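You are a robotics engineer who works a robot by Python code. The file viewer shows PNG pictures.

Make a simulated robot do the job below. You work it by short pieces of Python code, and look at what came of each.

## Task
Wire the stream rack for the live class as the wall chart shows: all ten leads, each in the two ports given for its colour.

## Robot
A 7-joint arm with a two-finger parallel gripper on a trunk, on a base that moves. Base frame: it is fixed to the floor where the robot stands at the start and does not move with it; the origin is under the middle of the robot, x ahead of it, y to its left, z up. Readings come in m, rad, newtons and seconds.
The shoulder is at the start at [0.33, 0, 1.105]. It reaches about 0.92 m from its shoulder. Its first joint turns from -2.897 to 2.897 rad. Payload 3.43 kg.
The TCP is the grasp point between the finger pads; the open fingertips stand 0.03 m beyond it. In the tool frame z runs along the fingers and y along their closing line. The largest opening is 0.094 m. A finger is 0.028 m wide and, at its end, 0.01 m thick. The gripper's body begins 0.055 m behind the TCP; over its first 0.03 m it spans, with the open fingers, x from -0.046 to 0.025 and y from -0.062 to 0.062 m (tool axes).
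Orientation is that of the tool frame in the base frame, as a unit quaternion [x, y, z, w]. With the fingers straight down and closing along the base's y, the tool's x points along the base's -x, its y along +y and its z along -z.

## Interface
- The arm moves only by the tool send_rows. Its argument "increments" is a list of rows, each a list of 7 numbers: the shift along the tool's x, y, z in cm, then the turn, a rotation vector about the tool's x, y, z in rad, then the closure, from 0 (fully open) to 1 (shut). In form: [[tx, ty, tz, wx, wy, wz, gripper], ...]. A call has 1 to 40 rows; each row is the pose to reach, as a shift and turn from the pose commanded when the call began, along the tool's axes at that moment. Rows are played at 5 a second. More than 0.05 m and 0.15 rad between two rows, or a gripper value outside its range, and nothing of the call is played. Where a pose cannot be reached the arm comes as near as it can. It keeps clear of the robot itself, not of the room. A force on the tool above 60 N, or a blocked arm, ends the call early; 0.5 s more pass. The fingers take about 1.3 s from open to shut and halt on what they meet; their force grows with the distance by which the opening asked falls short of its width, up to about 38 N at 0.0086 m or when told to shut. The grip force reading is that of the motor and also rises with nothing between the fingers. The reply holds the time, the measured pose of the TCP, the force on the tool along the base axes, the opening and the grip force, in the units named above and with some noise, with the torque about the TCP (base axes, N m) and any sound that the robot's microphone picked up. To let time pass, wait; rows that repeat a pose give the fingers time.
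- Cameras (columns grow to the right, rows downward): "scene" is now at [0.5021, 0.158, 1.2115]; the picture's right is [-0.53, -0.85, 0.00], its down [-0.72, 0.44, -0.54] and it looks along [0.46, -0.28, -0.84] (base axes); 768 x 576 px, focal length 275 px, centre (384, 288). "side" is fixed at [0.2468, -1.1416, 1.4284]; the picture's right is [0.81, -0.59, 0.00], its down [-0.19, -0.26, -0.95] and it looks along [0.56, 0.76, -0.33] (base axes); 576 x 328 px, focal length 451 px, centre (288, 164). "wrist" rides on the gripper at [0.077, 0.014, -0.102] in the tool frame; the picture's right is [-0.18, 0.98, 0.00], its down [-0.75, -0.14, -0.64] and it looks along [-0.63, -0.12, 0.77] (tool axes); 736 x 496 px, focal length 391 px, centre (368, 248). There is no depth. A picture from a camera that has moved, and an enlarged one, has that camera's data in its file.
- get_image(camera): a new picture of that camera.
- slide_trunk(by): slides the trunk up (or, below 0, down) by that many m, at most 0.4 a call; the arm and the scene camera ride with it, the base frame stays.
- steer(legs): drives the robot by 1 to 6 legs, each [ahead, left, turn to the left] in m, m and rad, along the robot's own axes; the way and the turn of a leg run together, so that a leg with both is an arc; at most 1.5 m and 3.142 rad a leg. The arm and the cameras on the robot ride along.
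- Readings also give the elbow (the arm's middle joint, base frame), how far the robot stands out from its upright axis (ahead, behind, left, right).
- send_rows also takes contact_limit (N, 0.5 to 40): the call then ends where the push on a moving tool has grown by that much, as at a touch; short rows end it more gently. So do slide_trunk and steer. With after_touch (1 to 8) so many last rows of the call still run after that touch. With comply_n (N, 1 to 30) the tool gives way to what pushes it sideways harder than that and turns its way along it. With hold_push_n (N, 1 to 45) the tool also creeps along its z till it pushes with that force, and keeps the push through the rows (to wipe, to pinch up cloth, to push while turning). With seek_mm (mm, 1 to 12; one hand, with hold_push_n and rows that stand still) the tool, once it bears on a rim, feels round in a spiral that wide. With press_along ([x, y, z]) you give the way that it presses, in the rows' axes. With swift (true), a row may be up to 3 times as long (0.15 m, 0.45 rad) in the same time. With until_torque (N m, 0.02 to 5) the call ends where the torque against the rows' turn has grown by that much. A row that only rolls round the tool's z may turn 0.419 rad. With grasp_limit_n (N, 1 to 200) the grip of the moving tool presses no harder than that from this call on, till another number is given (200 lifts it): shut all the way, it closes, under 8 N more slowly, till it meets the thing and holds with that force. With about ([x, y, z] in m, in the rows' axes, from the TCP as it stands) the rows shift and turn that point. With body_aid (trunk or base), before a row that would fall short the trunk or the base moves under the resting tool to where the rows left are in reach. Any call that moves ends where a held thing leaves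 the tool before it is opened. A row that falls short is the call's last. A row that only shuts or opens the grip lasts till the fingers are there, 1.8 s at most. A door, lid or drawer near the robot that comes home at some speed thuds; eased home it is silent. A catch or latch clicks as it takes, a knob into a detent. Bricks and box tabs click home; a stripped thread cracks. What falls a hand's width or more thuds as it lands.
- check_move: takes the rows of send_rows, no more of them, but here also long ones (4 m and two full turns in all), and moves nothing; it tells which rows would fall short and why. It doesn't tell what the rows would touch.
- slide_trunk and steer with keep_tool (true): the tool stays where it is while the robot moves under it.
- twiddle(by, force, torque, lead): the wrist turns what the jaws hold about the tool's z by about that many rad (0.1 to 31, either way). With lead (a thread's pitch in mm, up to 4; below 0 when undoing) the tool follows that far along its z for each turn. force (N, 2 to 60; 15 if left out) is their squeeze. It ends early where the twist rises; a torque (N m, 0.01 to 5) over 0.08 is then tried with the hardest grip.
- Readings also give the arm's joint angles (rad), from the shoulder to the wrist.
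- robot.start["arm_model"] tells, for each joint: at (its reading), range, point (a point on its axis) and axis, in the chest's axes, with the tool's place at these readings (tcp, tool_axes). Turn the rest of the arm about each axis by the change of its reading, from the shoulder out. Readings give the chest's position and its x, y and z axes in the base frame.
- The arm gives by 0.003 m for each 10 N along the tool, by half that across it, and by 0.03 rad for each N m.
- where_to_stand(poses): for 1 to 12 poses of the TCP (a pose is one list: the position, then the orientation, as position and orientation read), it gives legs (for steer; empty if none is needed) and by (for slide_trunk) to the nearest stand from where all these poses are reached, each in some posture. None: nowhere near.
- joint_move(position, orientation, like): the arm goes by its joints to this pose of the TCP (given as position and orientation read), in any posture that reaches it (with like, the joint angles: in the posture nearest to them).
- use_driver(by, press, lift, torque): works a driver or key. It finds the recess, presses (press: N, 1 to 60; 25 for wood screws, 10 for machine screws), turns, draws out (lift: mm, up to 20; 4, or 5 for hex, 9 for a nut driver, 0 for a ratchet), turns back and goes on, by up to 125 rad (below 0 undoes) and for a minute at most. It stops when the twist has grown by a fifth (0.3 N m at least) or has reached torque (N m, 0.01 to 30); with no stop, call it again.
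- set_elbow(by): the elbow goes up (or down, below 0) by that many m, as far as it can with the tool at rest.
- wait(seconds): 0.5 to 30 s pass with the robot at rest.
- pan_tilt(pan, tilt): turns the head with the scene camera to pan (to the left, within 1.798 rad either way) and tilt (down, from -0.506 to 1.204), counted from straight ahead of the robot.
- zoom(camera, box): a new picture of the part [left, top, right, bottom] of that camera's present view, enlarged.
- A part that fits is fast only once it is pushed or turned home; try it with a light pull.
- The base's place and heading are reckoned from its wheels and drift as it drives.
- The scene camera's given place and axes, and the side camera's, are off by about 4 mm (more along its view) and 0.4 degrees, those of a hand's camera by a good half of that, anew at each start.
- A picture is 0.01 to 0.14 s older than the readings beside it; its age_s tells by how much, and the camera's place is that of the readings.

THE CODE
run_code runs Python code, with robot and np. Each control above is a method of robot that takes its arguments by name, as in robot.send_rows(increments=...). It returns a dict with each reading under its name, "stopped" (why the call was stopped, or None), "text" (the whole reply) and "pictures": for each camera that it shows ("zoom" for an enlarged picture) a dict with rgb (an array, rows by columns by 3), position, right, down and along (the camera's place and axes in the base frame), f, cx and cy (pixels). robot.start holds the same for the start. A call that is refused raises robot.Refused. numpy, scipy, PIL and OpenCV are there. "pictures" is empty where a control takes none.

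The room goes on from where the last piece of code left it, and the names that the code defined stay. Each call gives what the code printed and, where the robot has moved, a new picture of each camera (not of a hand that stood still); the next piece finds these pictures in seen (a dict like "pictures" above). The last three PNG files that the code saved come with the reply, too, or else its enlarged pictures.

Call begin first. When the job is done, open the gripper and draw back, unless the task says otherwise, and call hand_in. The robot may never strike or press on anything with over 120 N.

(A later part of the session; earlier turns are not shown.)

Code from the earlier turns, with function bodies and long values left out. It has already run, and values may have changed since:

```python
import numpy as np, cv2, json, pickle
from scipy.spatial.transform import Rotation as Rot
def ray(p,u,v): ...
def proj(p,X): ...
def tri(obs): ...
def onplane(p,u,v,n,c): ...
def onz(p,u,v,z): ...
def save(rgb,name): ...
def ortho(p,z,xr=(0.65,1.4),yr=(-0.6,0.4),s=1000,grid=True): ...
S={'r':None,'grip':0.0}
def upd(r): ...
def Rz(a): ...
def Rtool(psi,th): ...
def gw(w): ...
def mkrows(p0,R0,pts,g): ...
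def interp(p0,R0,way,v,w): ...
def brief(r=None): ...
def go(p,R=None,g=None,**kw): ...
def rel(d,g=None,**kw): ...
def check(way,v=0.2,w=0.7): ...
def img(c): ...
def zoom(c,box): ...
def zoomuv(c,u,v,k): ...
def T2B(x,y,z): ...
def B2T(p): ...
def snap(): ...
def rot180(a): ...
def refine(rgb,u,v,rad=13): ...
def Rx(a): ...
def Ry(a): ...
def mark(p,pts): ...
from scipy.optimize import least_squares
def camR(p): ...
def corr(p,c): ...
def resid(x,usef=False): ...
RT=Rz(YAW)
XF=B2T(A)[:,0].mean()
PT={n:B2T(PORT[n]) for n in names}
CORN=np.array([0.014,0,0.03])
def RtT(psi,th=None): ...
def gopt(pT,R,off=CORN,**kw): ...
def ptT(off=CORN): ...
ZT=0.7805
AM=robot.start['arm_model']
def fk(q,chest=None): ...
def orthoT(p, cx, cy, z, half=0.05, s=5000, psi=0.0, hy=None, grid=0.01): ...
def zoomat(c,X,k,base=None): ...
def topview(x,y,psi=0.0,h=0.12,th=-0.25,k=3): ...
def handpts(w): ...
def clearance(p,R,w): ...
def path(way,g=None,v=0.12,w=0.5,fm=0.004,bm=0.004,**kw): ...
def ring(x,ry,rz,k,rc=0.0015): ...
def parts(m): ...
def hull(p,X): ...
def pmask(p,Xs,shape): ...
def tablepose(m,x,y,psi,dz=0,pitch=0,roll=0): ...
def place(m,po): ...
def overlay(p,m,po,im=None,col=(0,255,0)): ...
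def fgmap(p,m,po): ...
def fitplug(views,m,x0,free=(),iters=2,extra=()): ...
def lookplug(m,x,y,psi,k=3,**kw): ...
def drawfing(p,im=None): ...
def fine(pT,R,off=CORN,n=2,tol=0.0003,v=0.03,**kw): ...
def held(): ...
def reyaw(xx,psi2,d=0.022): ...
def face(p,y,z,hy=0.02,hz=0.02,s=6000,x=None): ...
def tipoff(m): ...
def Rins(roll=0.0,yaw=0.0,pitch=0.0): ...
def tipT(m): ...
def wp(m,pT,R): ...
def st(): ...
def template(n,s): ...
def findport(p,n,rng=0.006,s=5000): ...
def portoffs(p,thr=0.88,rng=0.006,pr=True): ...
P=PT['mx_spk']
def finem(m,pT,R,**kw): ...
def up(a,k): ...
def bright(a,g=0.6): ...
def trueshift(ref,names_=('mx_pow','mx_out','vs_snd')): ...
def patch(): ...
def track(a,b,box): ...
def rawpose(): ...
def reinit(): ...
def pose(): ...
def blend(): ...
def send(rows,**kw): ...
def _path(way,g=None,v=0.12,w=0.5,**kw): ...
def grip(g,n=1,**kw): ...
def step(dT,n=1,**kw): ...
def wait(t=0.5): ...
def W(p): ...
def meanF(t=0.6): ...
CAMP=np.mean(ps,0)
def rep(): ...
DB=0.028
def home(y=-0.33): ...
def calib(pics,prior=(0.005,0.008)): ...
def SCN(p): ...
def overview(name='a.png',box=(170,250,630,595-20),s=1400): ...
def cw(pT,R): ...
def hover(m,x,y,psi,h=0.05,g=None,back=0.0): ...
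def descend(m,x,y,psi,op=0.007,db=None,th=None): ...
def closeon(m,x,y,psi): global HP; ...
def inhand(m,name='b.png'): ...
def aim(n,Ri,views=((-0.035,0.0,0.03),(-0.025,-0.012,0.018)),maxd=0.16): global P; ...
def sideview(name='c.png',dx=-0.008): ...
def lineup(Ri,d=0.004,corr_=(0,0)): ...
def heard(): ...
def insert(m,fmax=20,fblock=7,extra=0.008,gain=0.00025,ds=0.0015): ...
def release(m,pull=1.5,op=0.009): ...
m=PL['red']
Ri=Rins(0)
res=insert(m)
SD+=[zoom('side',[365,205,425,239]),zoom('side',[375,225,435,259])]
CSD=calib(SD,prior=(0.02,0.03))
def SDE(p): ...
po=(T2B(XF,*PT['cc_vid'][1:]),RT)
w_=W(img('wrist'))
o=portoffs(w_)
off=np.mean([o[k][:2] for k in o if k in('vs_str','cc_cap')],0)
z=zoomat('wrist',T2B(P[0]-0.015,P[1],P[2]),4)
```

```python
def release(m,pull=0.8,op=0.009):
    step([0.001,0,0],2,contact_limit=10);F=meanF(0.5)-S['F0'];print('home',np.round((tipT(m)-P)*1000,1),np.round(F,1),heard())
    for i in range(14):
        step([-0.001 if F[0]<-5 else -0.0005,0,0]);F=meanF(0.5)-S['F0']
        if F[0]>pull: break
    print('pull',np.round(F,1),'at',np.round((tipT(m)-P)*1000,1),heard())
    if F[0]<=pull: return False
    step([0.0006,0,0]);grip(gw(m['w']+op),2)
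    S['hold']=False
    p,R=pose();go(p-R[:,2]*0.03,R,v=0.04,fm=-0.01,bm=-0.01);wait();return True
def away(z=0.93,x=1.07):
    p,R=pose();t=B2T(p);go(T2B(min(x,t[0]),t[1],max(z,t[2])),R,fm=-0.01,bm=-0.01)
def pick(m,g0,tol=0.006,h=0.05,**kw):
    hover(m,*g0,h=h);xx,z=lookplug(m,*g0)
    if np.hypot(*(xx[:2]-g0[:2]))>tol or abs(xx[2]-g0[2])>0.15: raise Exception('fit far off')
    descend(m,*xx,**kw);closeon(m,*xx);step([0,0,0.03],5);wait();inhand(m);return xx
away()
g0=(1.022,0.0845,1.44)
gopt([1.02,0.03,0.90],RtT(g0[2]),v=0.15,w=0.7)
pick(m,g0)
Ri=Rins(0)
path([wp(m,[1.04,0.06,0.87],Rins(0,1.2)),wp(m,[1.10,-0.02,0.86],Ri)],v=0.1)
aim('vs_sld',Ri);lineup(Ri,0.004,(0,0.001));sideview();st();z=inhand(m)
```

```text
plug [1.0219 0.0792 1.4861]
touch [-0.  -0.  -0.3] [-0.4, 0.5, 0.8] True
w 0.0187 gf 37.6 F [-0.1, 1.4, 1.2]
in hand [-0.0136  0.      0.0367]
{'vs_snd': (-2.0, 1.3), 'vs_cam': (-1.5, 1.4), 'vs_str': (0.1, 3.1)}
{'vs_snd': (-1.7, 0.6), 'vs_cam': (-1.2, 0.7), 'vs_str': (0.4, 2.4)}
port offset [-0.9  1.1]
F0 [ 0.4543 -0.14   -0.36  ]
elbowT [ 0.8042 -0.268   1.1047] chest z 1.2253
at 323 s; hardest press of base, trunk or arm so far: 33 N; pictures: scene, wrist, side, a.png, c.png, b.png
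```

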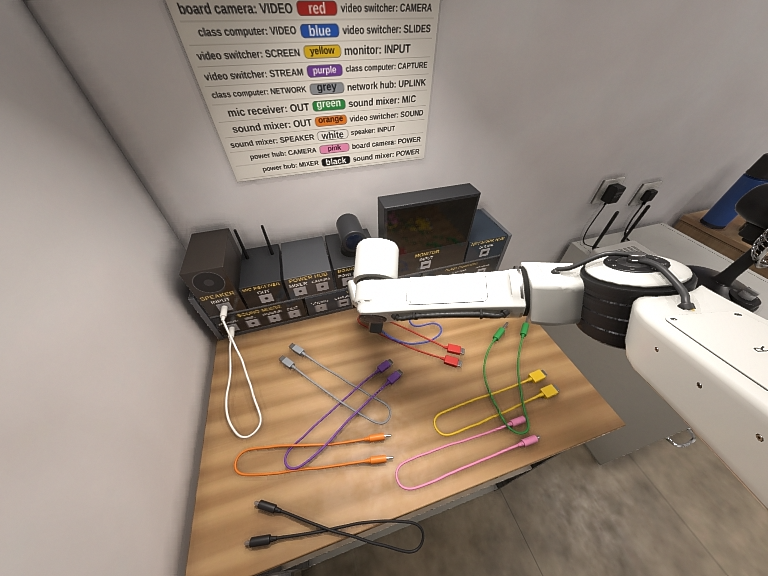

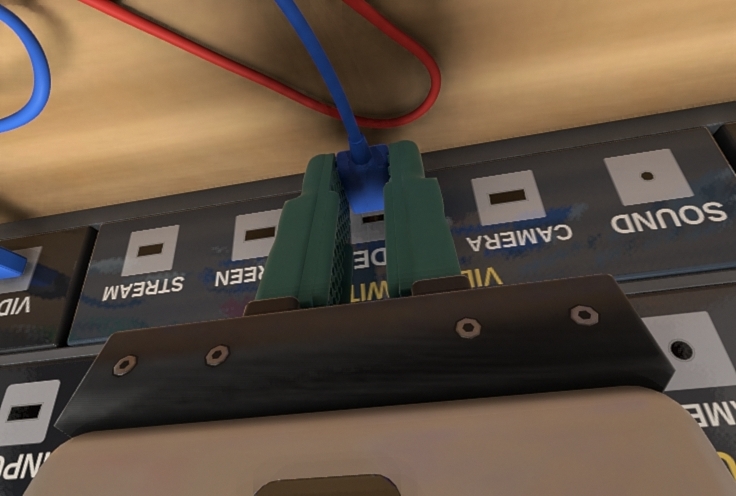

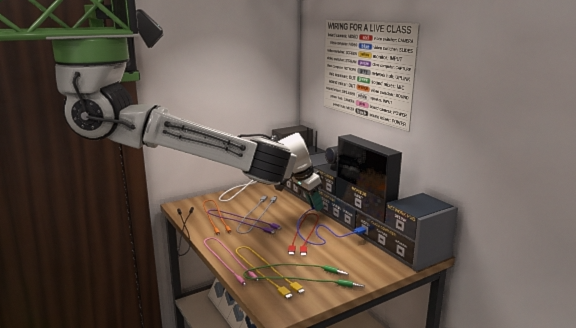

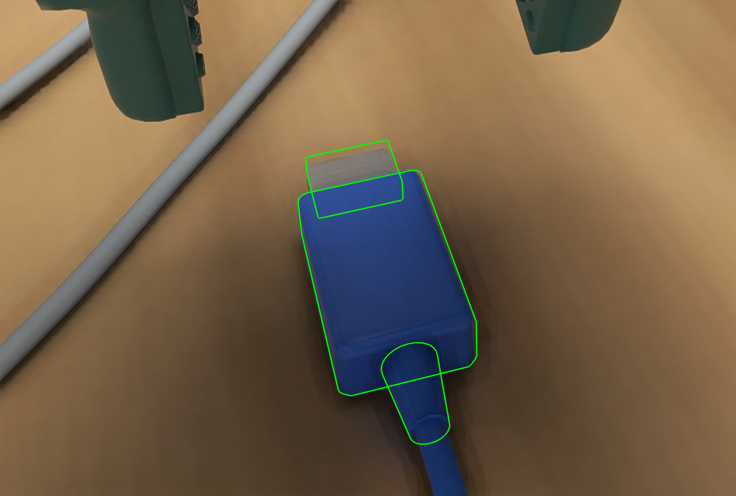

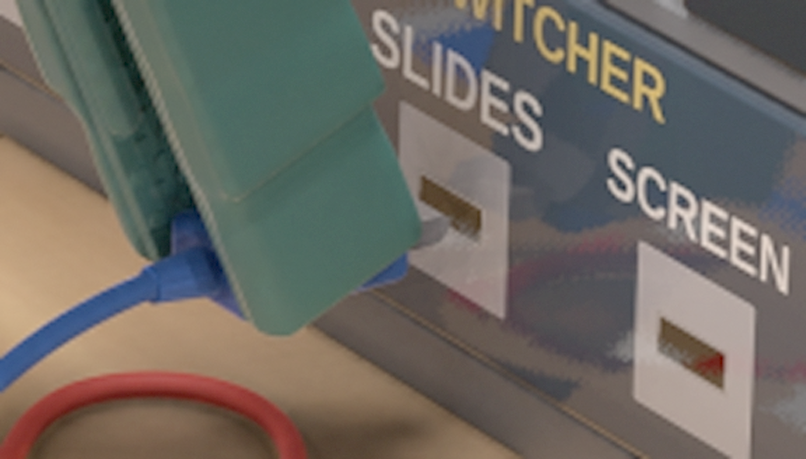

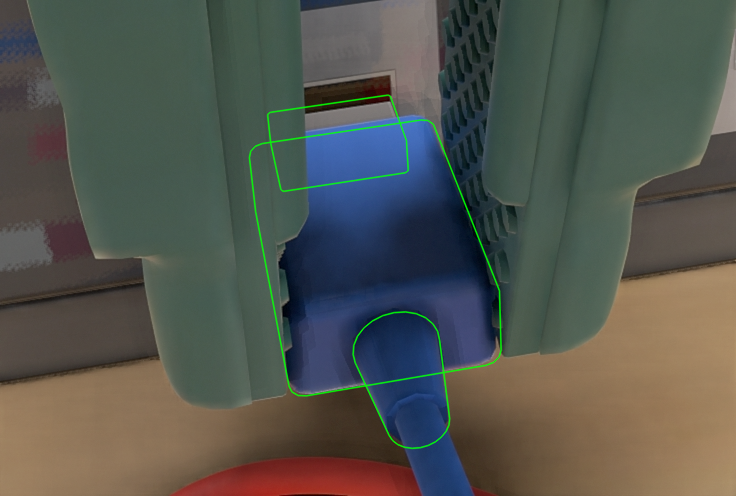

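```python
step([0,-0.0005,0]);res=insert(m)
if res=='snap':
    if release(m): sideview();away();home();overview()
```

```text
[-2.5 -0.5  1. ] [-0.2  0.1  0.5] 
[-1.  -0.5  1. ] [-0.4 -0.2  0.6] 
[ 0.5 -0.5  1. ] [-1.   0.1 -1.1] 
[ 2.  -0.5  0.7] [-2.5  0.3 -4.2] 
[ 3.5 -0.5  0.1] [-5.6  1.1 -4.1] 
[ 5.  -0.2 -0.5] [-7.2 -0.7 -1.9] 
[ 6.5 -0.4 -1. ] [-7.8 -0.6 -3.4] 
[ 8.  -0.4 -1.1] [-10.9  -0.2  -0.8] 
[ 9.5 -0.4 -1.2] [-9.1  0.  -0. ] 
[11.  -0.4 -1.2] [-9.9 -0.6 -1.1] heard: snap
snap
home [12.  -0.4 -1.2] [-11.1  -0.3  -0.3] []
pull [ 1.3  2.3 -0.9] at [ 8.  -0.4 -1.2] []
at 350 s; hardest press of base, trunk or arm so far: 33 N; pictures: scene, wrist, side, c.png, a.png
```

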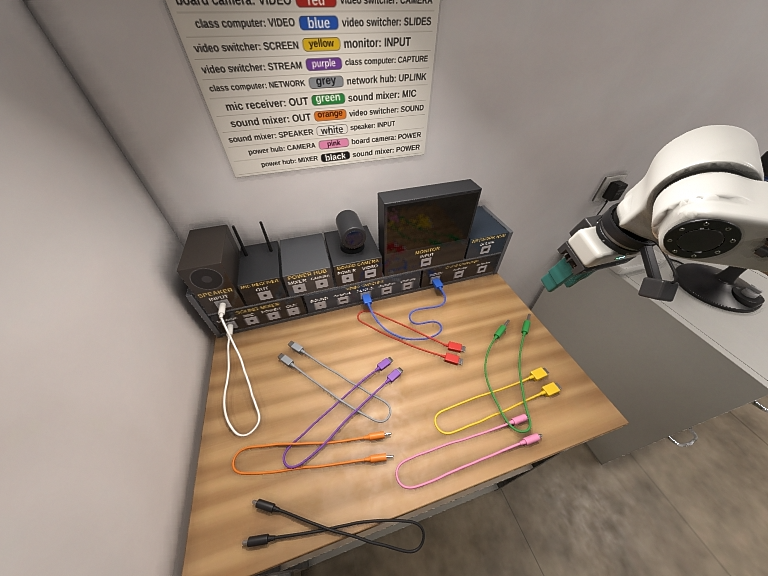

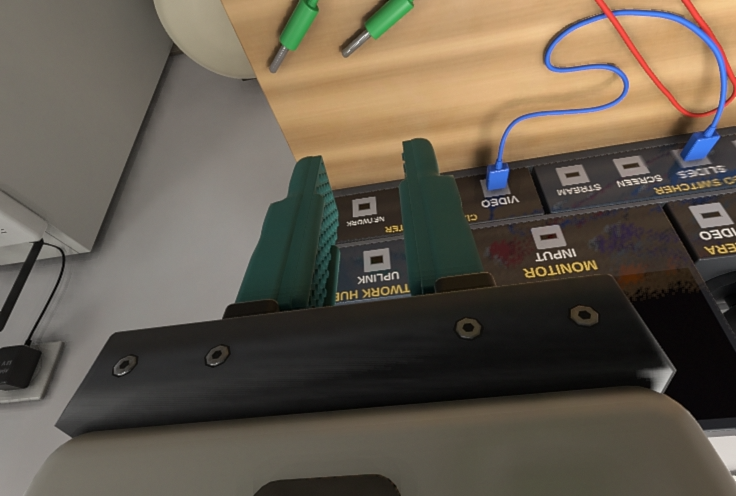

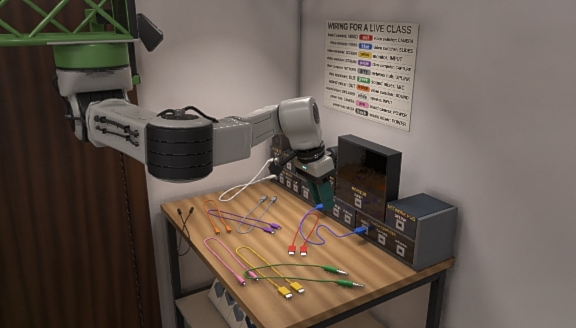

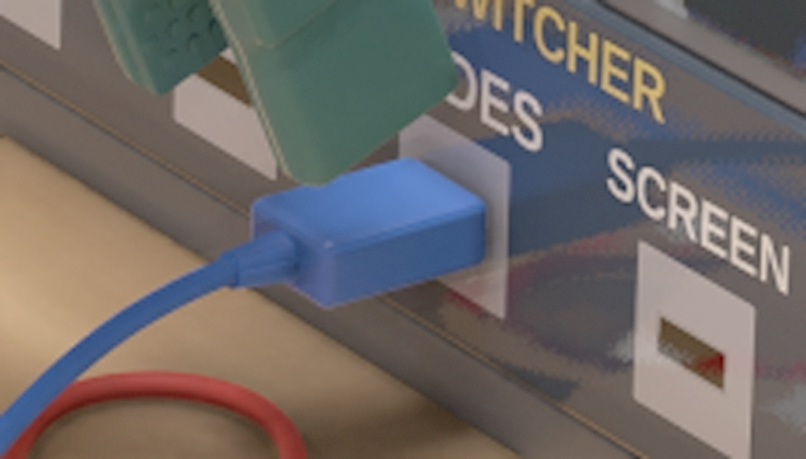

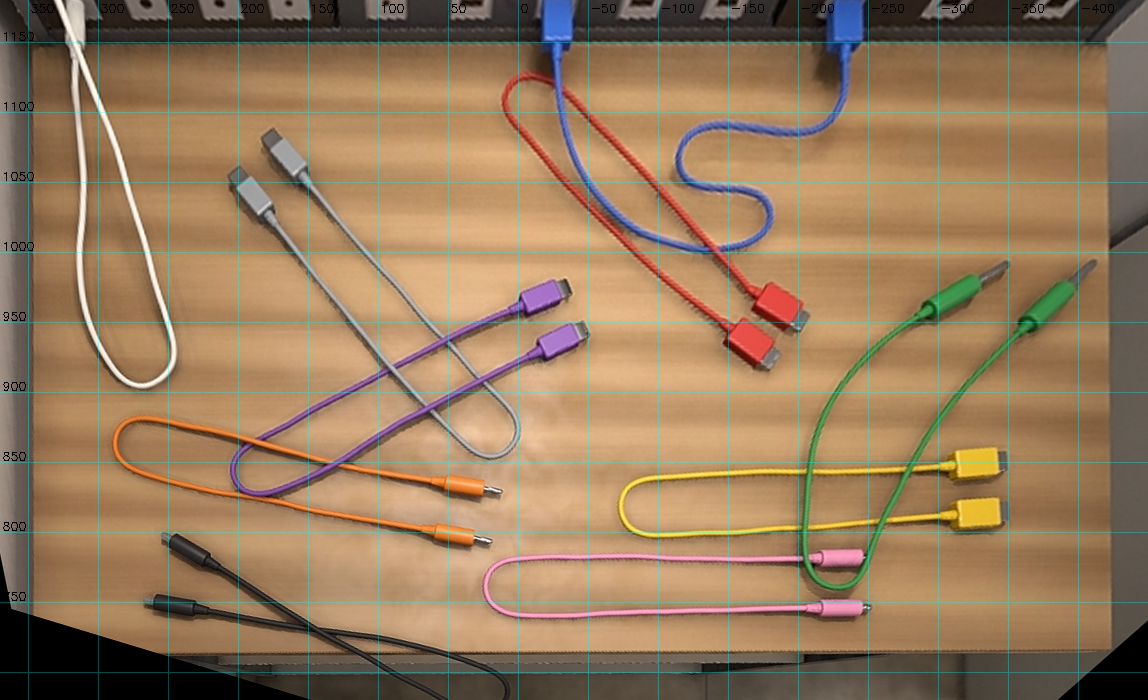

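```python
LIM=np.array(AM['range'])
def ik(p,R,q0,q3=None,dz=0):
    chest=np.array(S['r']['chest position'])+[0,0,dz]
    def res(q):
        P_,R_,pts=fk(q,chest)
        return np.r_[(P_-p)*5,Rot.from_matrix(R.T@R_).as_rotvec(),0 if q3 is None else (q[2]-q3)]
    s=least_squares(res,q0,max_nfev=40);return s.x,np.linalg.norm(s.fun),fk(s.x,chest)[2][3]
def scan(x,y,psi,dzs=(0,0.1),z=ZT,th=None):
    R=RtT(psi,th);p=T2B(x-DB*np.cos(psi),y-DB*np.sin(psi),z)-R@CORN
    for dz in dzs:
        for q3 in(-1.0,-1.4,-1.8,-2.2,-2.5):
            q,e,el=ik(p,R,np.array([0.8,1.3,q3,1.9,1.0,-1.4,1.4-psi]),q3,dz)
            mg=np.minimum(q-LIM[:,0],LIM[:,1]-q)
            print(dz,np.round(q,2),'err %.3f'%e,'margin %.2f'%mg.min(),'elbow',np.round(B2T(el),2))
scan(0.9558,-0.1958,-2.224)
print();scan(0.926,-0.1775,-2.224,dzs=(0,))
```

```text
0 [ 0.57  0.6  -1.    1.56  0.33 -2.24  2.65] err 0.000 margin -0.23 elbow [ 0.7  -0.2   0.92]
0 [ 0.77  0.81 -1.4   1.64  0.73 -2.13  2.94] err 0.000 margin -0.13 elbow [ 0.72 -0.27  0.97]
0 [ 0.81  1.19 -1.8   1.69  1.19 -1.81  3.2 ] err 0.000 margin -0.20 elbow [ 0.76 -0.32  1.07]
0 [ 0.64  1.59 -2.2   1.71  1.56 -1.34  3.29] err 0.000 margin -0.29 elbow [ 0.81 -0.3   1.2 ]
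0 [ 0.44  1.78 -2.5   1.7   1.82 -1.03  3.25] err 0.000 margin -0.25 elbow [ 0.84 -0.24  1.27]
0.1 [ 0.53  0.53 -1.    1.31  0.25 -1.97  2.62] err 0.000 margin 0.04 elbow [ 0.69 -0.18  1.01]
0.1 [ 0.71  0.7  -1.4   1.38  0.56 -1.91  2.83] err 0.000 margin 0.09 elbow [ 0.7  -0.23  1.04]
0.1 [ 0.75  0.98 -1.8   1.45  0.97 -1.71  3.08] err 0.000 margin -0.07 elbow [ 0.74 -0.28  1.1 ]
0.1 [ 0.62  1.33 -2.2   1.48  1.38 -1.34  3.24] err 0.000 margin -0.24 elbow [ 0.8  -0.28  1.21]
0.1 [ 0.43  1.52 -2.5   1.49  1.67 -1.04  3.25] err 0.000 margin -0.25 elbow [ 0.84 -0.23  1.27]

0 [ 0.58  0.52 -1.    1.67  0.27 -2.3   2.66] err 0.000 margin -0.29 elbow [ 0.68 -0.19  0.91]
0 [ 0.8   0.73 -1.4   1.75  0.67 -2.21  2.97] err 0.000 margin -0.21 elbow [ 0.7  -0.26  0.94]
0 [ 0.84  1.14 -1.8   1.81  1.16 -1.87  3.28] err 0.000 margin -0.28 elbow [ 0.75 -0.33  1.06]
0 [ 0.66  1.59 -2.2   1.83  1.53 -1.35  3.4 ] err 0.000 margin -0.40 elbow [ 0.81 -0.3   1.2 ]
0 [ 0.44  1.81 -2.5   1.83  1.77 -1.01  3.37] err 0.000 margin -0.37 elbow [ 0.84 -0.24  1.27]
at 350 s; hardest press of base, trunk or arm so far: 33 N; pictures: none, as the robot has not moved
```

```python
VT=np.array([0,0,0.03])
def relay(m,a,b,flip=False,op=0.007,lift=0.012,via=(),look=True,zt=0.001):
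    f=np.pi if flip else 0
    def wrap(x): return (x+np.pi)%(2*np.pi)-np.pi
    cen=lambda q:np.array(q[:2])-m['L']/2*np.array([np.cos(q[2]),np.sin(q[2])])
    h0=wrap(a[2]+f);R=RtT(h0,0.0);c=cen(a)
    gopt([*c,ZT+0.09],R,VT,g=gw(0.05),v=0.15,w=0.7);gopt([*c,ZT+0.083],R,VT);gopt([*c,ZT+0.08],R,VT);wait()
    if look:
        xx,z=lookplug(m,*a)
        if np.hypot(*(xx[:2]-a[:2]))>0.007 or abs(xx[2]-a[2])>0.2: raise Exception('fit far off')
        h0+=xx[2]-a[2];a=xx;R=RtT(h0,0.0);c=cen(a)
    S['hold']=True
    gopt([*c,ZT+0.022],R,VT,g=gw(m['w']+op),v=0.08);grip(S['grip'])
    r=gopt([*c,ZT+zt],R,VT,v=0.02,contact_limit=3,fm=-1);print('down',ptT(VT)[2]-ZT,bool(r['stopped']))
    if ptT(VT)[2]-ZT>zt+0.0025: S['hold']=False;raise Exception('early touch')
    z0=ptT(VT)[2]
    r=grip(1.0,2);print('w',r['gripper_width'])
    way=[(T2B(*c,z0+lift)-R@VT,R)]
    for q in list(via)+[b]:
        R2=RtT(h0+q[2]-a[2],0.0);way.append((T2B(*cen(q),z0+(q[3] if len(q)>3 else lift))-R2@VT,R2))
    path(way,v=0.06,w=0.5,fm=-1)
    r=gopt([*cen(b),z0],R2,VT,v=0.02,contact_limit=3,fm=-1)
    grip(gw(m['w']+op),2);S['hold']=False
    gopt([*cen(b),ZT+0.08],R2,VT,fm=-1);wait()
relay(m,(0.9558,-0.1958,-2.224),(0.975,-0.236,-1.40),flip=True,op=0.006)
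z=W(img('wrist'));save(orthoT(z,0.96,-0.2,ZT+0.008,0.06,5000,hy=0.08),'b.png')
```

```text
plug [ 0.9545 -0.2019 -2.14  ]
down 0.01100000000000001 True
Traceback (most recent call last):
  File "code53", line 26, in <module>
    relay(m,(0.9558,-0.1958,-2.224),(0.975,-0.236,-1.40),flip=True,op=0.006)
    ~~~~~^^^^^^^^^^^^^^^^^^^^^^^^^^^^^^^^^^^^^^^^^^^^^^^^^^^^^^^^^^^^^^^^^^^
  File "code53", line 16, in relay
    if ptT(VT)[2]-ZT>zt+0.0025: S['hold']=False;raise Exception('early touch')
                                                ^^^^^^^^^^^^^^^^^^^^^^^^^^^^^^
Exception: early touch
at 356 s; hardest press of base, trunk or arm so far: 33 N; pictures: scene, wrist, side, a.png
```

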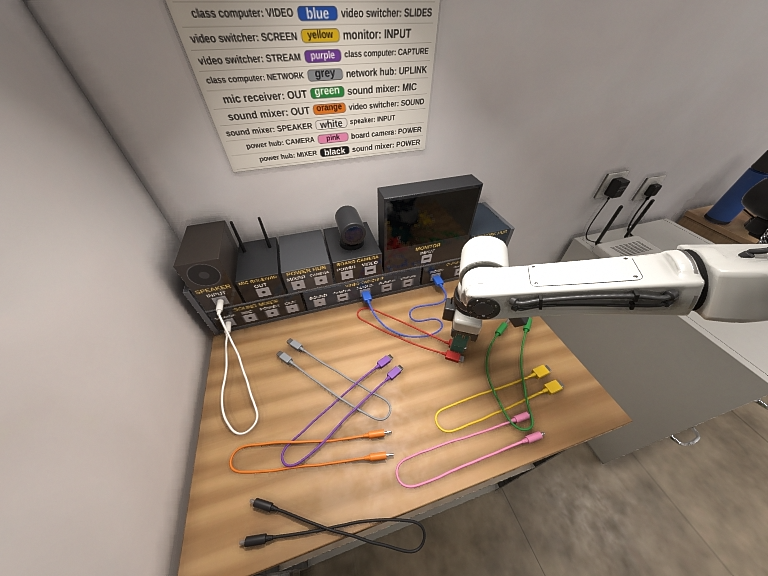

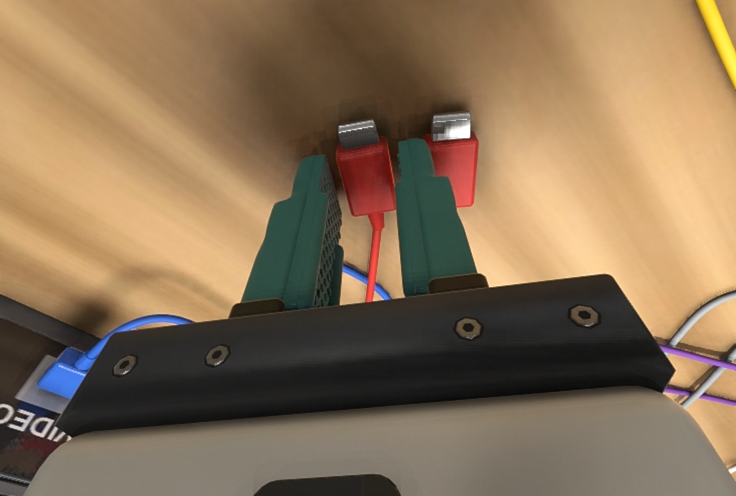

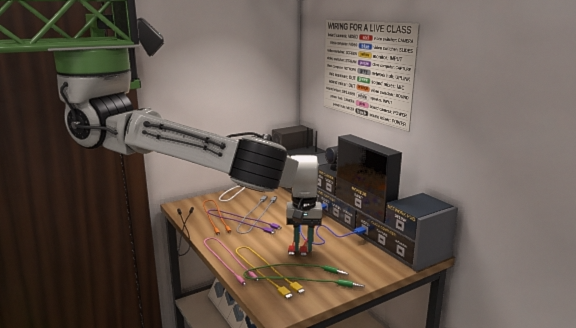

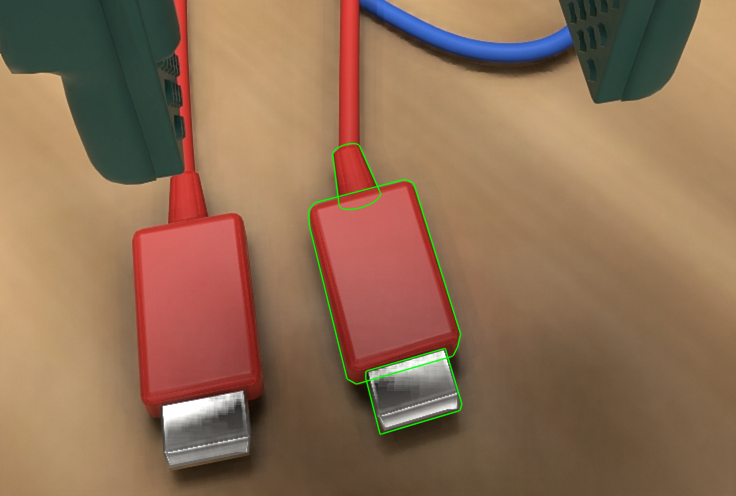

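```python
S['hold']=True
a=np.array([0.9545,-0.2019,-2.14]);ax=np.array([np.cos(a[2]),np.sin(a[2])]);lf=np.array([-ax[1],ax[0]])
R=pose()[1];c=a[:2]-ax*0.011+lf*0.002
step([0,0,0.004]);gopt([*c,ZT+0.015],R,VT,v=0.03)
r=gopt([*c,ZT+0.001],R,VT,v=0.015,contact_limit=3,fm=-1);print('down',ptT(VT)[2]-ZT,bool(r['stopped']))
if ptT(VT)[2]-ZT<0.004:
    z0=ptT(VT)[2];r=grip(1.0,2);print(r['gripper_width'])
    R2=RtT(a[2]+np.pi+0.8,0.0);c2=np.array([0.972,-0.228])
    path([(T2B(*c,z0+0.014)-R@VT,R),(T2B(*c2,z0+0.014)-R2@VT,R2)],v=0.06,fm=-1)
    gopt([*c2,z0],R2,VT,v=0.02,contact_limit=3,fm=-1);grip(gw(0.03),2);S['hold']=False
    gopt([*c2,ZT+0.08],R2,VT,fm=-1);wait()
    z=W(img('wrist'));save(orthoT(z,0.96,-0.2,ZT+0.008,0.06,5000,hy=0.08),'b.png')
```

```text
down 0.0010000000000000009 False
0.0189
at 366 s; hardest press of base, trunk or arm so far: 33 N; pictures: scene, wrist, side, b.png
```

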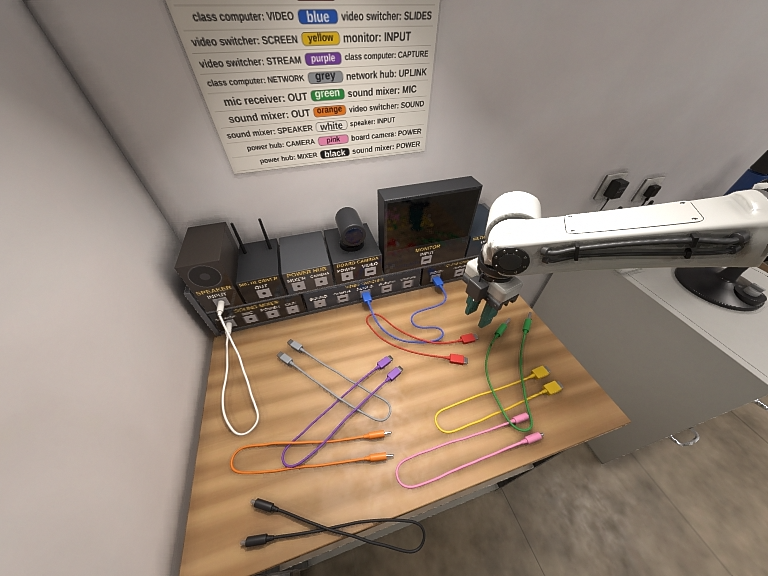

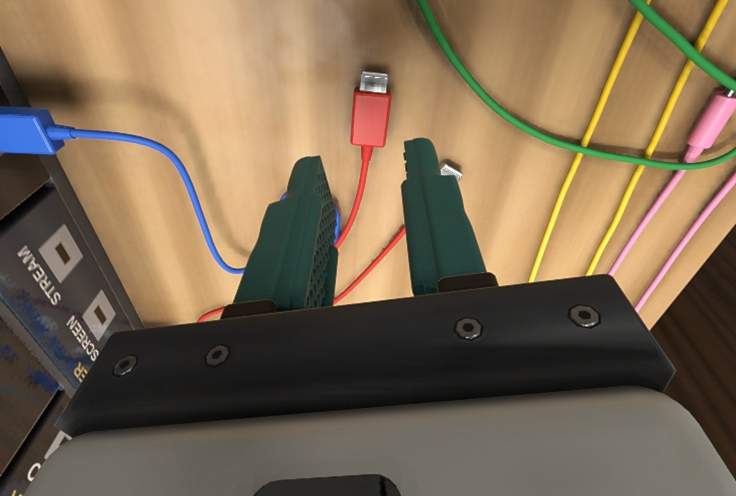

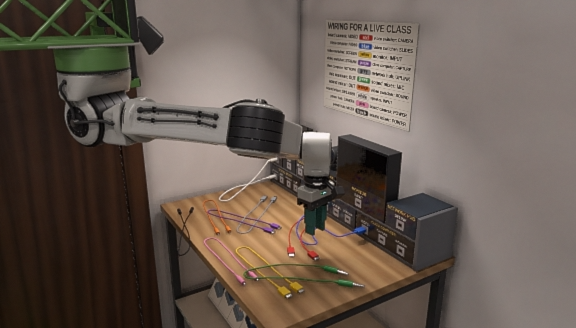

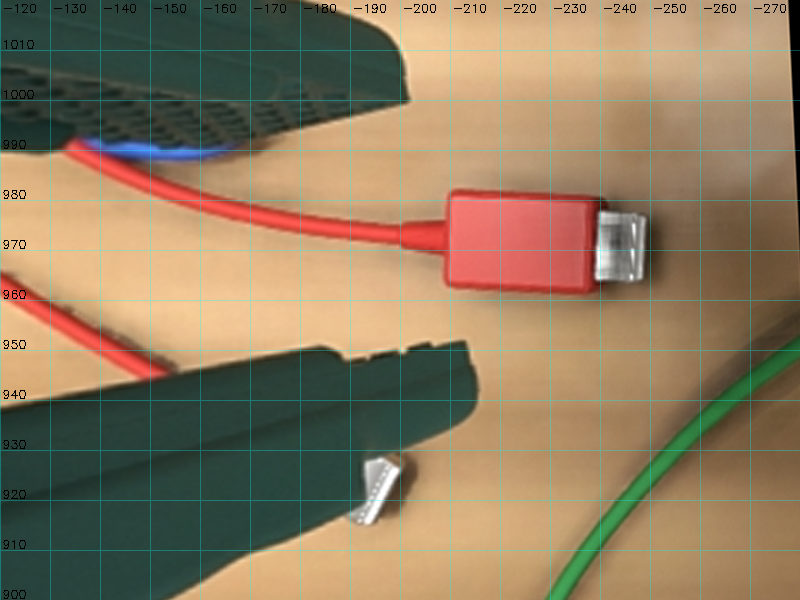

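```python
def curpsi():
    R=RT.T@pose()[1];return np.arctan2(-R[0,1],R[1,1])
def travel(x,y,psi,z=0.89,th=None,g=None):
    p,R=pose();a=ptT();p0=curpsi();b=np.array([x-DB*np.cos(psi),y-DB*np.sin(psi),z])
    n=int(abs(psi-p0)/1.2)+1
    way=[cw(a+(b-a)*s,RtT(p0+(psi-p0)*s,th)) for s in np.arange(1,n+1)/n]
    c=check(way)
    if 'every' not in c: raise Exception(c)
    path(way,g=g,v=0.16,w=0.72)
g0=(0.971,-0.239,-1.61)
gopt([0.97,-0.2,0.89],pose()[1]);travel(*g0)
pick(m,g0)
Ri=Rins(0)
path([wp(m,[0.99,-0.2,0.87],Rins(0,-1.1)),wp(m,[1.04,-0.05,0.88],Rins(0,0)),wp(m,[1.10,0.035,0.86],Ri)],v=0.1)
aim('vs_cam',Ri);lineup(Ri,0.004,(0,0.0003));sideview();st();z=inhand(m)
```

```text
Traceback (most recent call last):
  File "code55", line 12, in <module>
    gopt([0.97,-0.2,0.89],pose()[1]);travel(*g0)
                                     ~~~~~~^^^^^
  File "code55", line 9, in travel
    if 'every' not in c: raise Exception(c)
                         ^^^^^^^^^^^^^^^^^^
Exception: would fall short: row 25, 26, 27 (row 25: joint 7 at its end (1 is at the shoulder); short by 0.0 m and 0.75 rad; another posture of the arm reaches the last pose; with body_aid the robot looks for a place from which the rows are in reach)
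at 367 s; hardest press of base, trunk or arm so far: 33 N; pictures: scene, wrist, side
```

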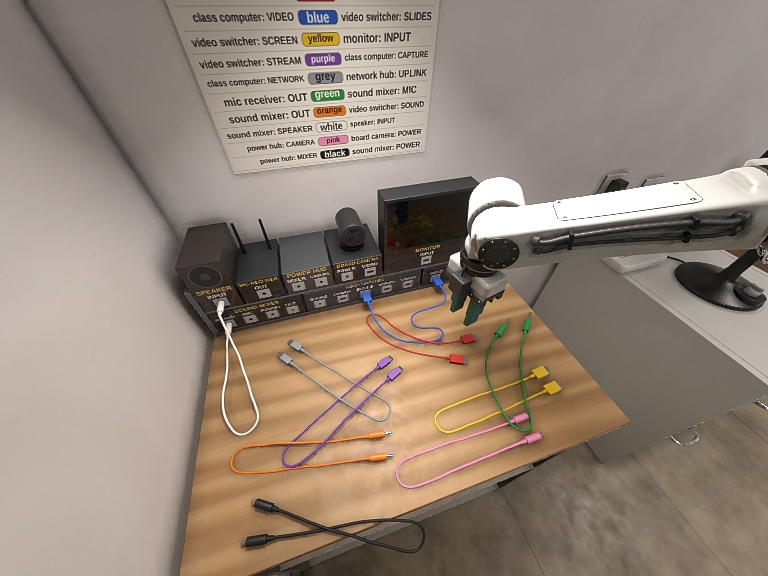

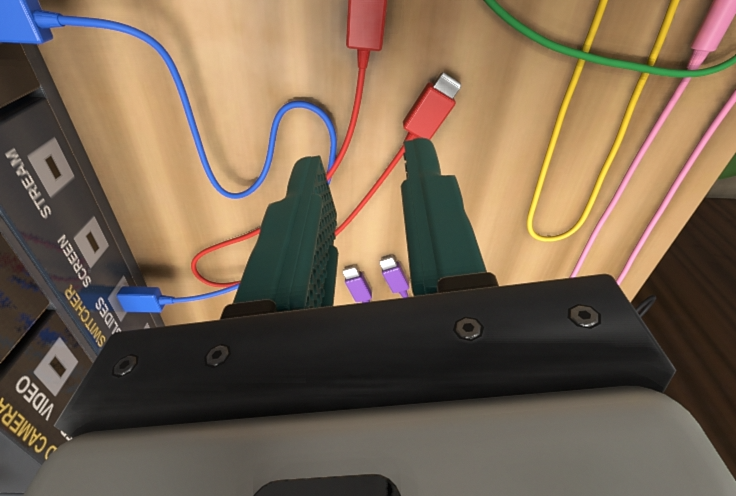

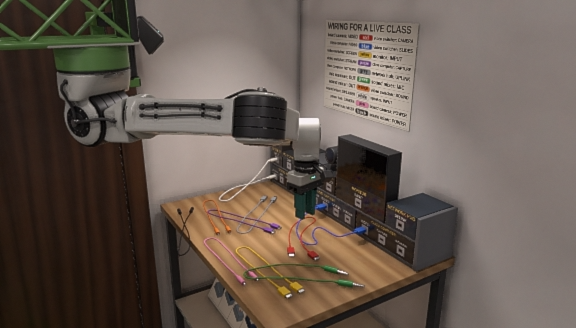

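```python
def travel(x,y,psi,z=0.89,th=None,g=None):
    p,R=pose();a=ptT();p0=curpsi();b=np.array([x-DB*np.cos(psi),y-DB*np.sin(psi),z])
    n=int(abs(psi-p0)/2.0)+1
    for s in np.arange(1,n+1)/n:
        way=[cw(a+(b-a)*s,RtT(p0+(psi-p0)*s,th))]
        c=check(way)
        if 'every' not in c: raise Exception(c)
        path(way,g=g,v=0.16,w=0.72)
travel(*g0)
pick(m,g0)
Ri=Rins(0)
path([wp(m,[0.99,-0.2,0.87],Rins(0,-1.1)),wp(m,[1.04,-0.05,0.88],Rins(0,0)),wp(m,[1.10,0.035,0.86],Ri)],v=0.1)
aim('vs_cam',Ri);lineup(Ri,0.004,(0,0.0003));sideview();st();z=inhand(m)
```

```text
plug [ 0.9706 -0.2364 -1.6116]
touch [-0.   0.   0.3] [0.3, -0.1, 1.6] True
w 0.019 gf 37.5 F [0.5, -0.2, -0.5]
in hand [-0.0136  0.      0.0367]
{'mx_out': (-0.6, 1.6), 'vs_snd': (-1.0, 1.3), 'vs_scr': (-0.8, 1.9)}
{'mx_out': (-0.7, 0.6), 'vs_snd': (-0.9, 0.3), 'vs_scr': (-0.0, 0.9)}
port offset [-0.6  0.5]
F0 [-0.0862 -0.1583 -0.1   ]
elbowT [ 0.8386 -0.2271  1.1361] chest z 1.2078
at 395 s; hardest press of base, trunk or arm so far: 33 N; pictures: scene, wrist, side, a.png, c.png, b.png
```

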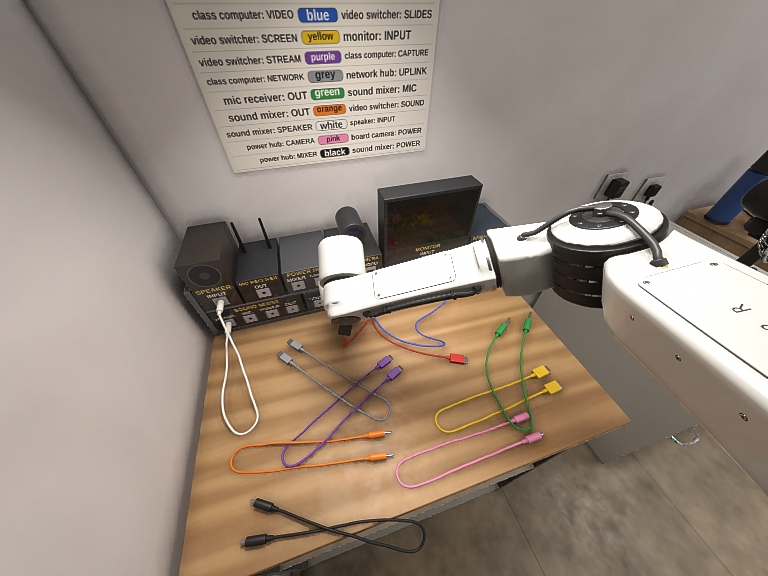

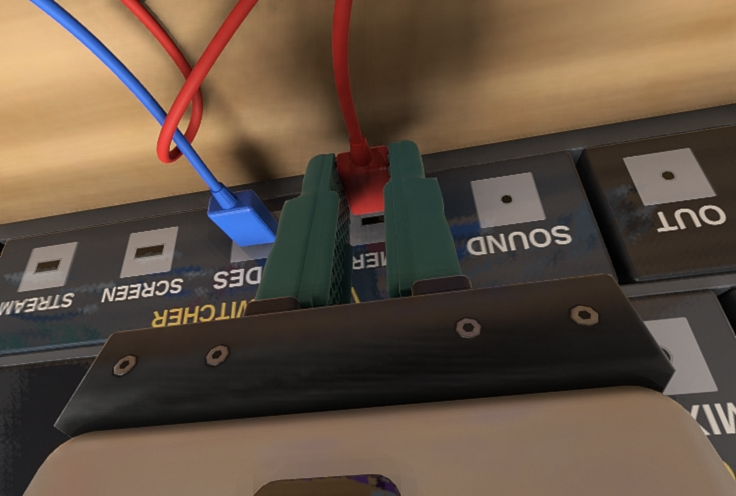

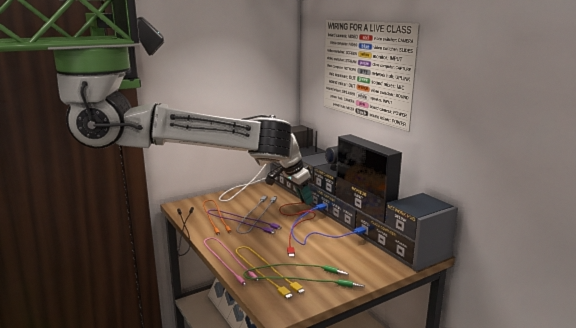

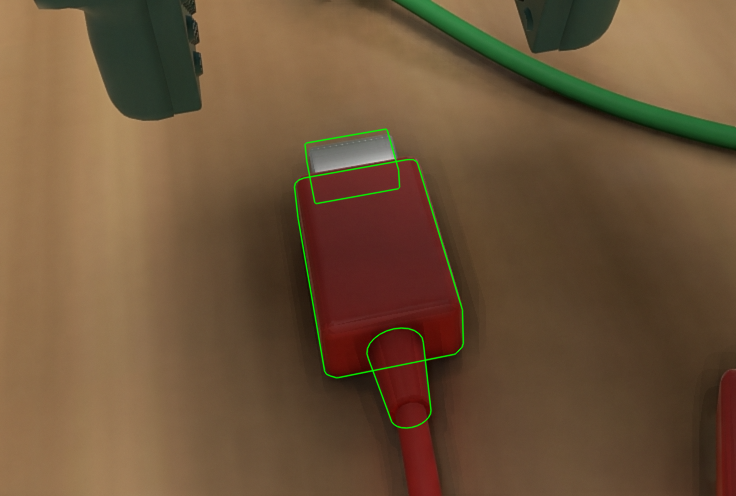

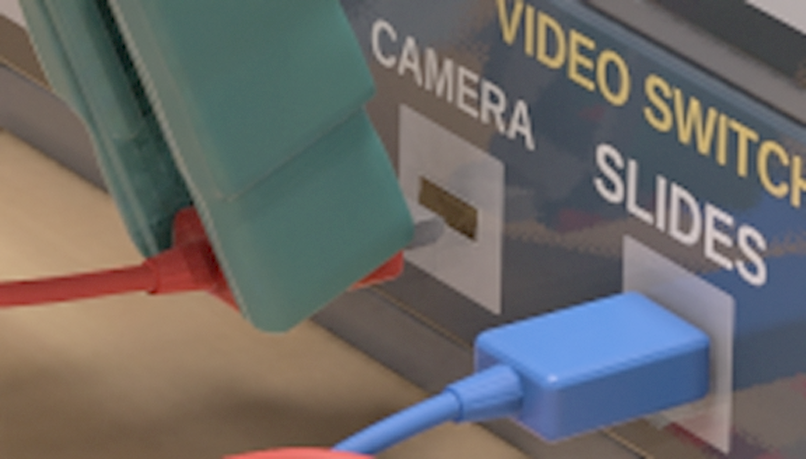

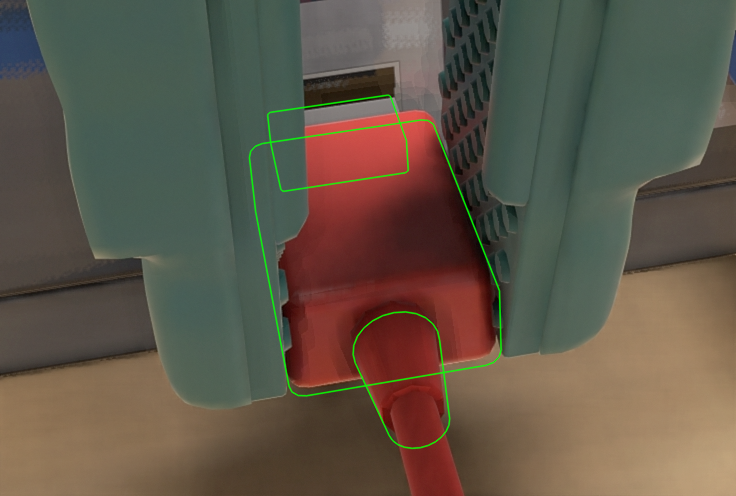

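```python
def finish(ov=True):
    res=insert(m)
    if res=='snap' and release(m):
        sideview();away()
        if ov: home();overview()
        return True
    sideview();inhand(m);return False
step([0,-0.0008,0]);finish()
```

```text
[-2.5 -0.8  0.3] [-0.1  0.   0. ] 
[-1.  -0.8  0.3] [-0.1  0.3  0.2] 
[ 0.5 -0.8  0.3] [ 0.4  0.5 -0.1] 
[ 2.  -0.8  0.3] [-3.7 -0.8 -0.8] 
[ 3.5 -1.   0.1] [-3.5  1.6  0.4] 
[ 5.  -0.6  0.1] [-5.1  0.3 -0.4] 
[ 6.5 -0.6  0.1] [-6.7  0.8  0.6] 
[ 8.  -0.5  0.1] [-8.6 -0.7 -1.6] 
[ 9.5 -0.6 -0. ] [-10.8  -0.9   1. ] 
[11.  -0.7  0. ] [-9.3  0.5  2.2] 
[12.5 -0.7  0.2] [-8.8  0.3  0.5] heard: snap
snap
home [13.5 -0.7  0.2] [-10.5  -1.4  -0.3] []
pull [ 3.2  3.2 -2.1] at [ 9.  -0.7  0.2] []
at 422 s; hardest press of base, trunk or arm so far: 33 N; pictures: scene, wrist, side, c.png, a.png
```

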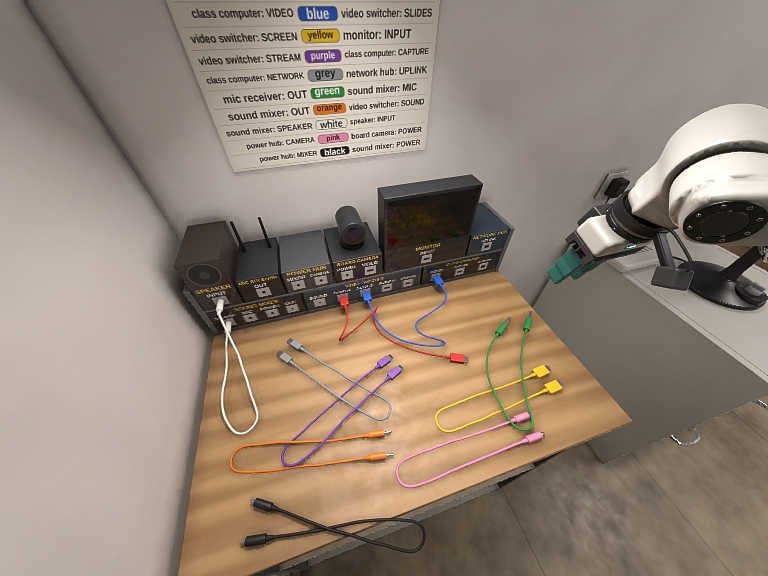

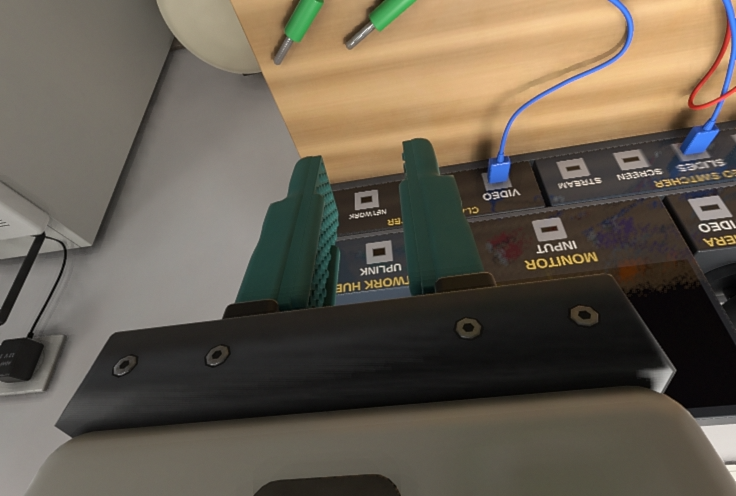

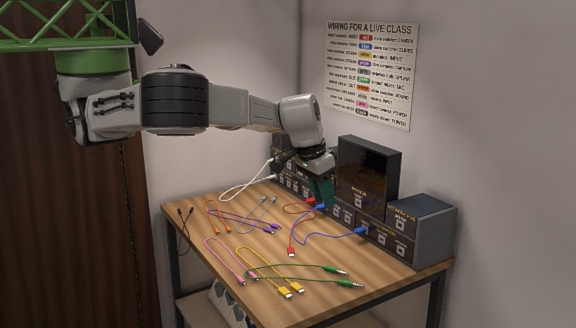

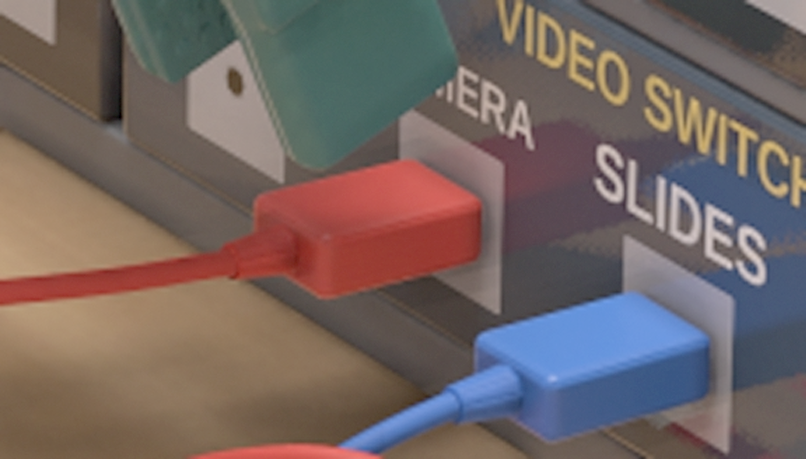

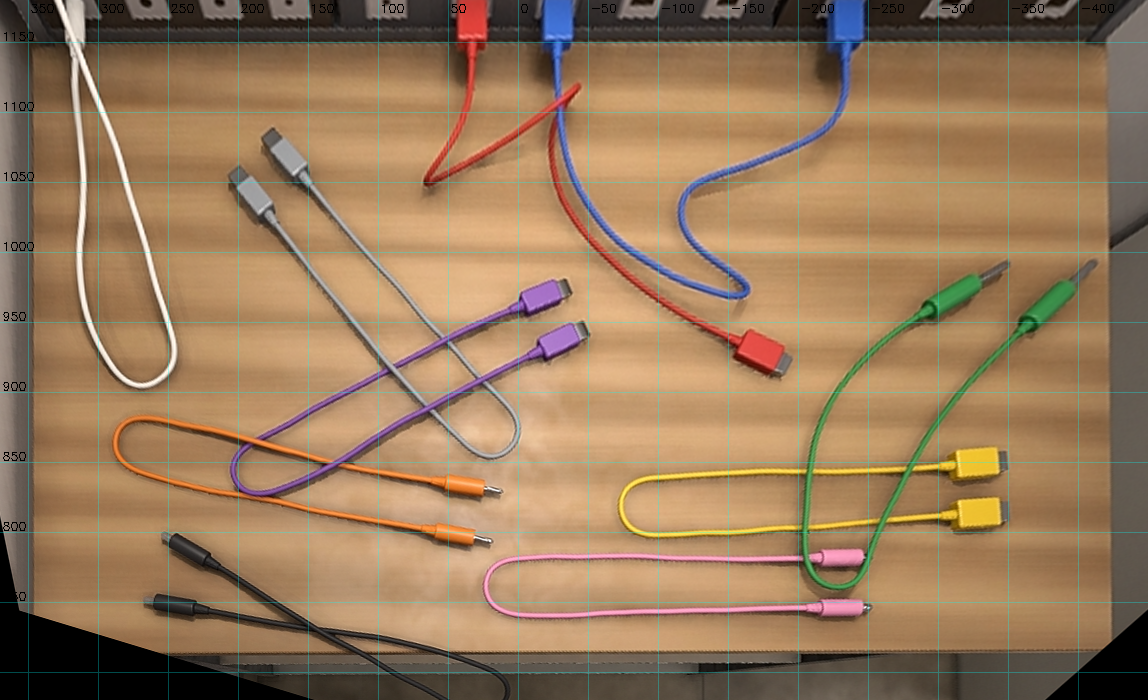

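```python
def fitscene(m,g0,k=6,name='b.png',**kw):
    po=tablepose(m,*g0);z=SCN(zoomat('scene',po[0]-po[1][:,0]*0.015,k))
    xx,(mm,po)=fitplug([z],m,g0,**kw);u,v=proj(z,po[0]).astype(int)
    im=overlay(z,mm,po);save(up(im[max(0,v-110):v+110,max(0,u-150):u+150],2),name);print('scene fit',xx);return xx
g0=fitscene(m,(0.922,-0.186,-1.98))
travel(0.922,-0.186,-1.2);brief()
def canpick(g):
    R=RtT(g[2]);c=np.array(g[:2])-DB*np.array([np.cos(g[2]),np.sin(g[2])])
    return check([cw([*c,ZT+0.06],R),cw([*c,ZT],R)])
for d in(0,0.1,0.2): print(canpick(g0+[0,0,d]))
```

```text
scene fit [ 0.9216 -0.185  -2.0252]
p [ 0.8941 -0.2417  0.9226] F [-0.6, 0.2, 0.0] M [-0.01, 0.02, -0.02] w 0.0289 gf 0.1 q [ 0.96  1.57 -1.94  2.34  1.11 -1.67  2.64] stop None joints allow a turn about the tool's z of: [0.524, -4.712] | hardest press of base, trunk or arm so far: 33 N | stops so far: 1
would fall short: row 5, 6, 7, 8 (row 5: joint 6, 7 at its end (1 is at the shoulder); short by 0.003 m and 0.052 rad; another posture of the arm reaches the last pose; with body_aid the robot looks for a place from which the rows are in reach)
would fall short: row 6, 7 (row 6: joint 6, 7 at its end (1 is at the shoulder); short by 0.005 m and 0.087 rad; another posture of the arm reaches the last pose; with body_aid the robot looks for a place from which the rows are in reach)
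every row is in reach
at 425 s; hardest press of base, trunk or arm so far: 33 N; pictures: scene, wrist, side, b.png
```

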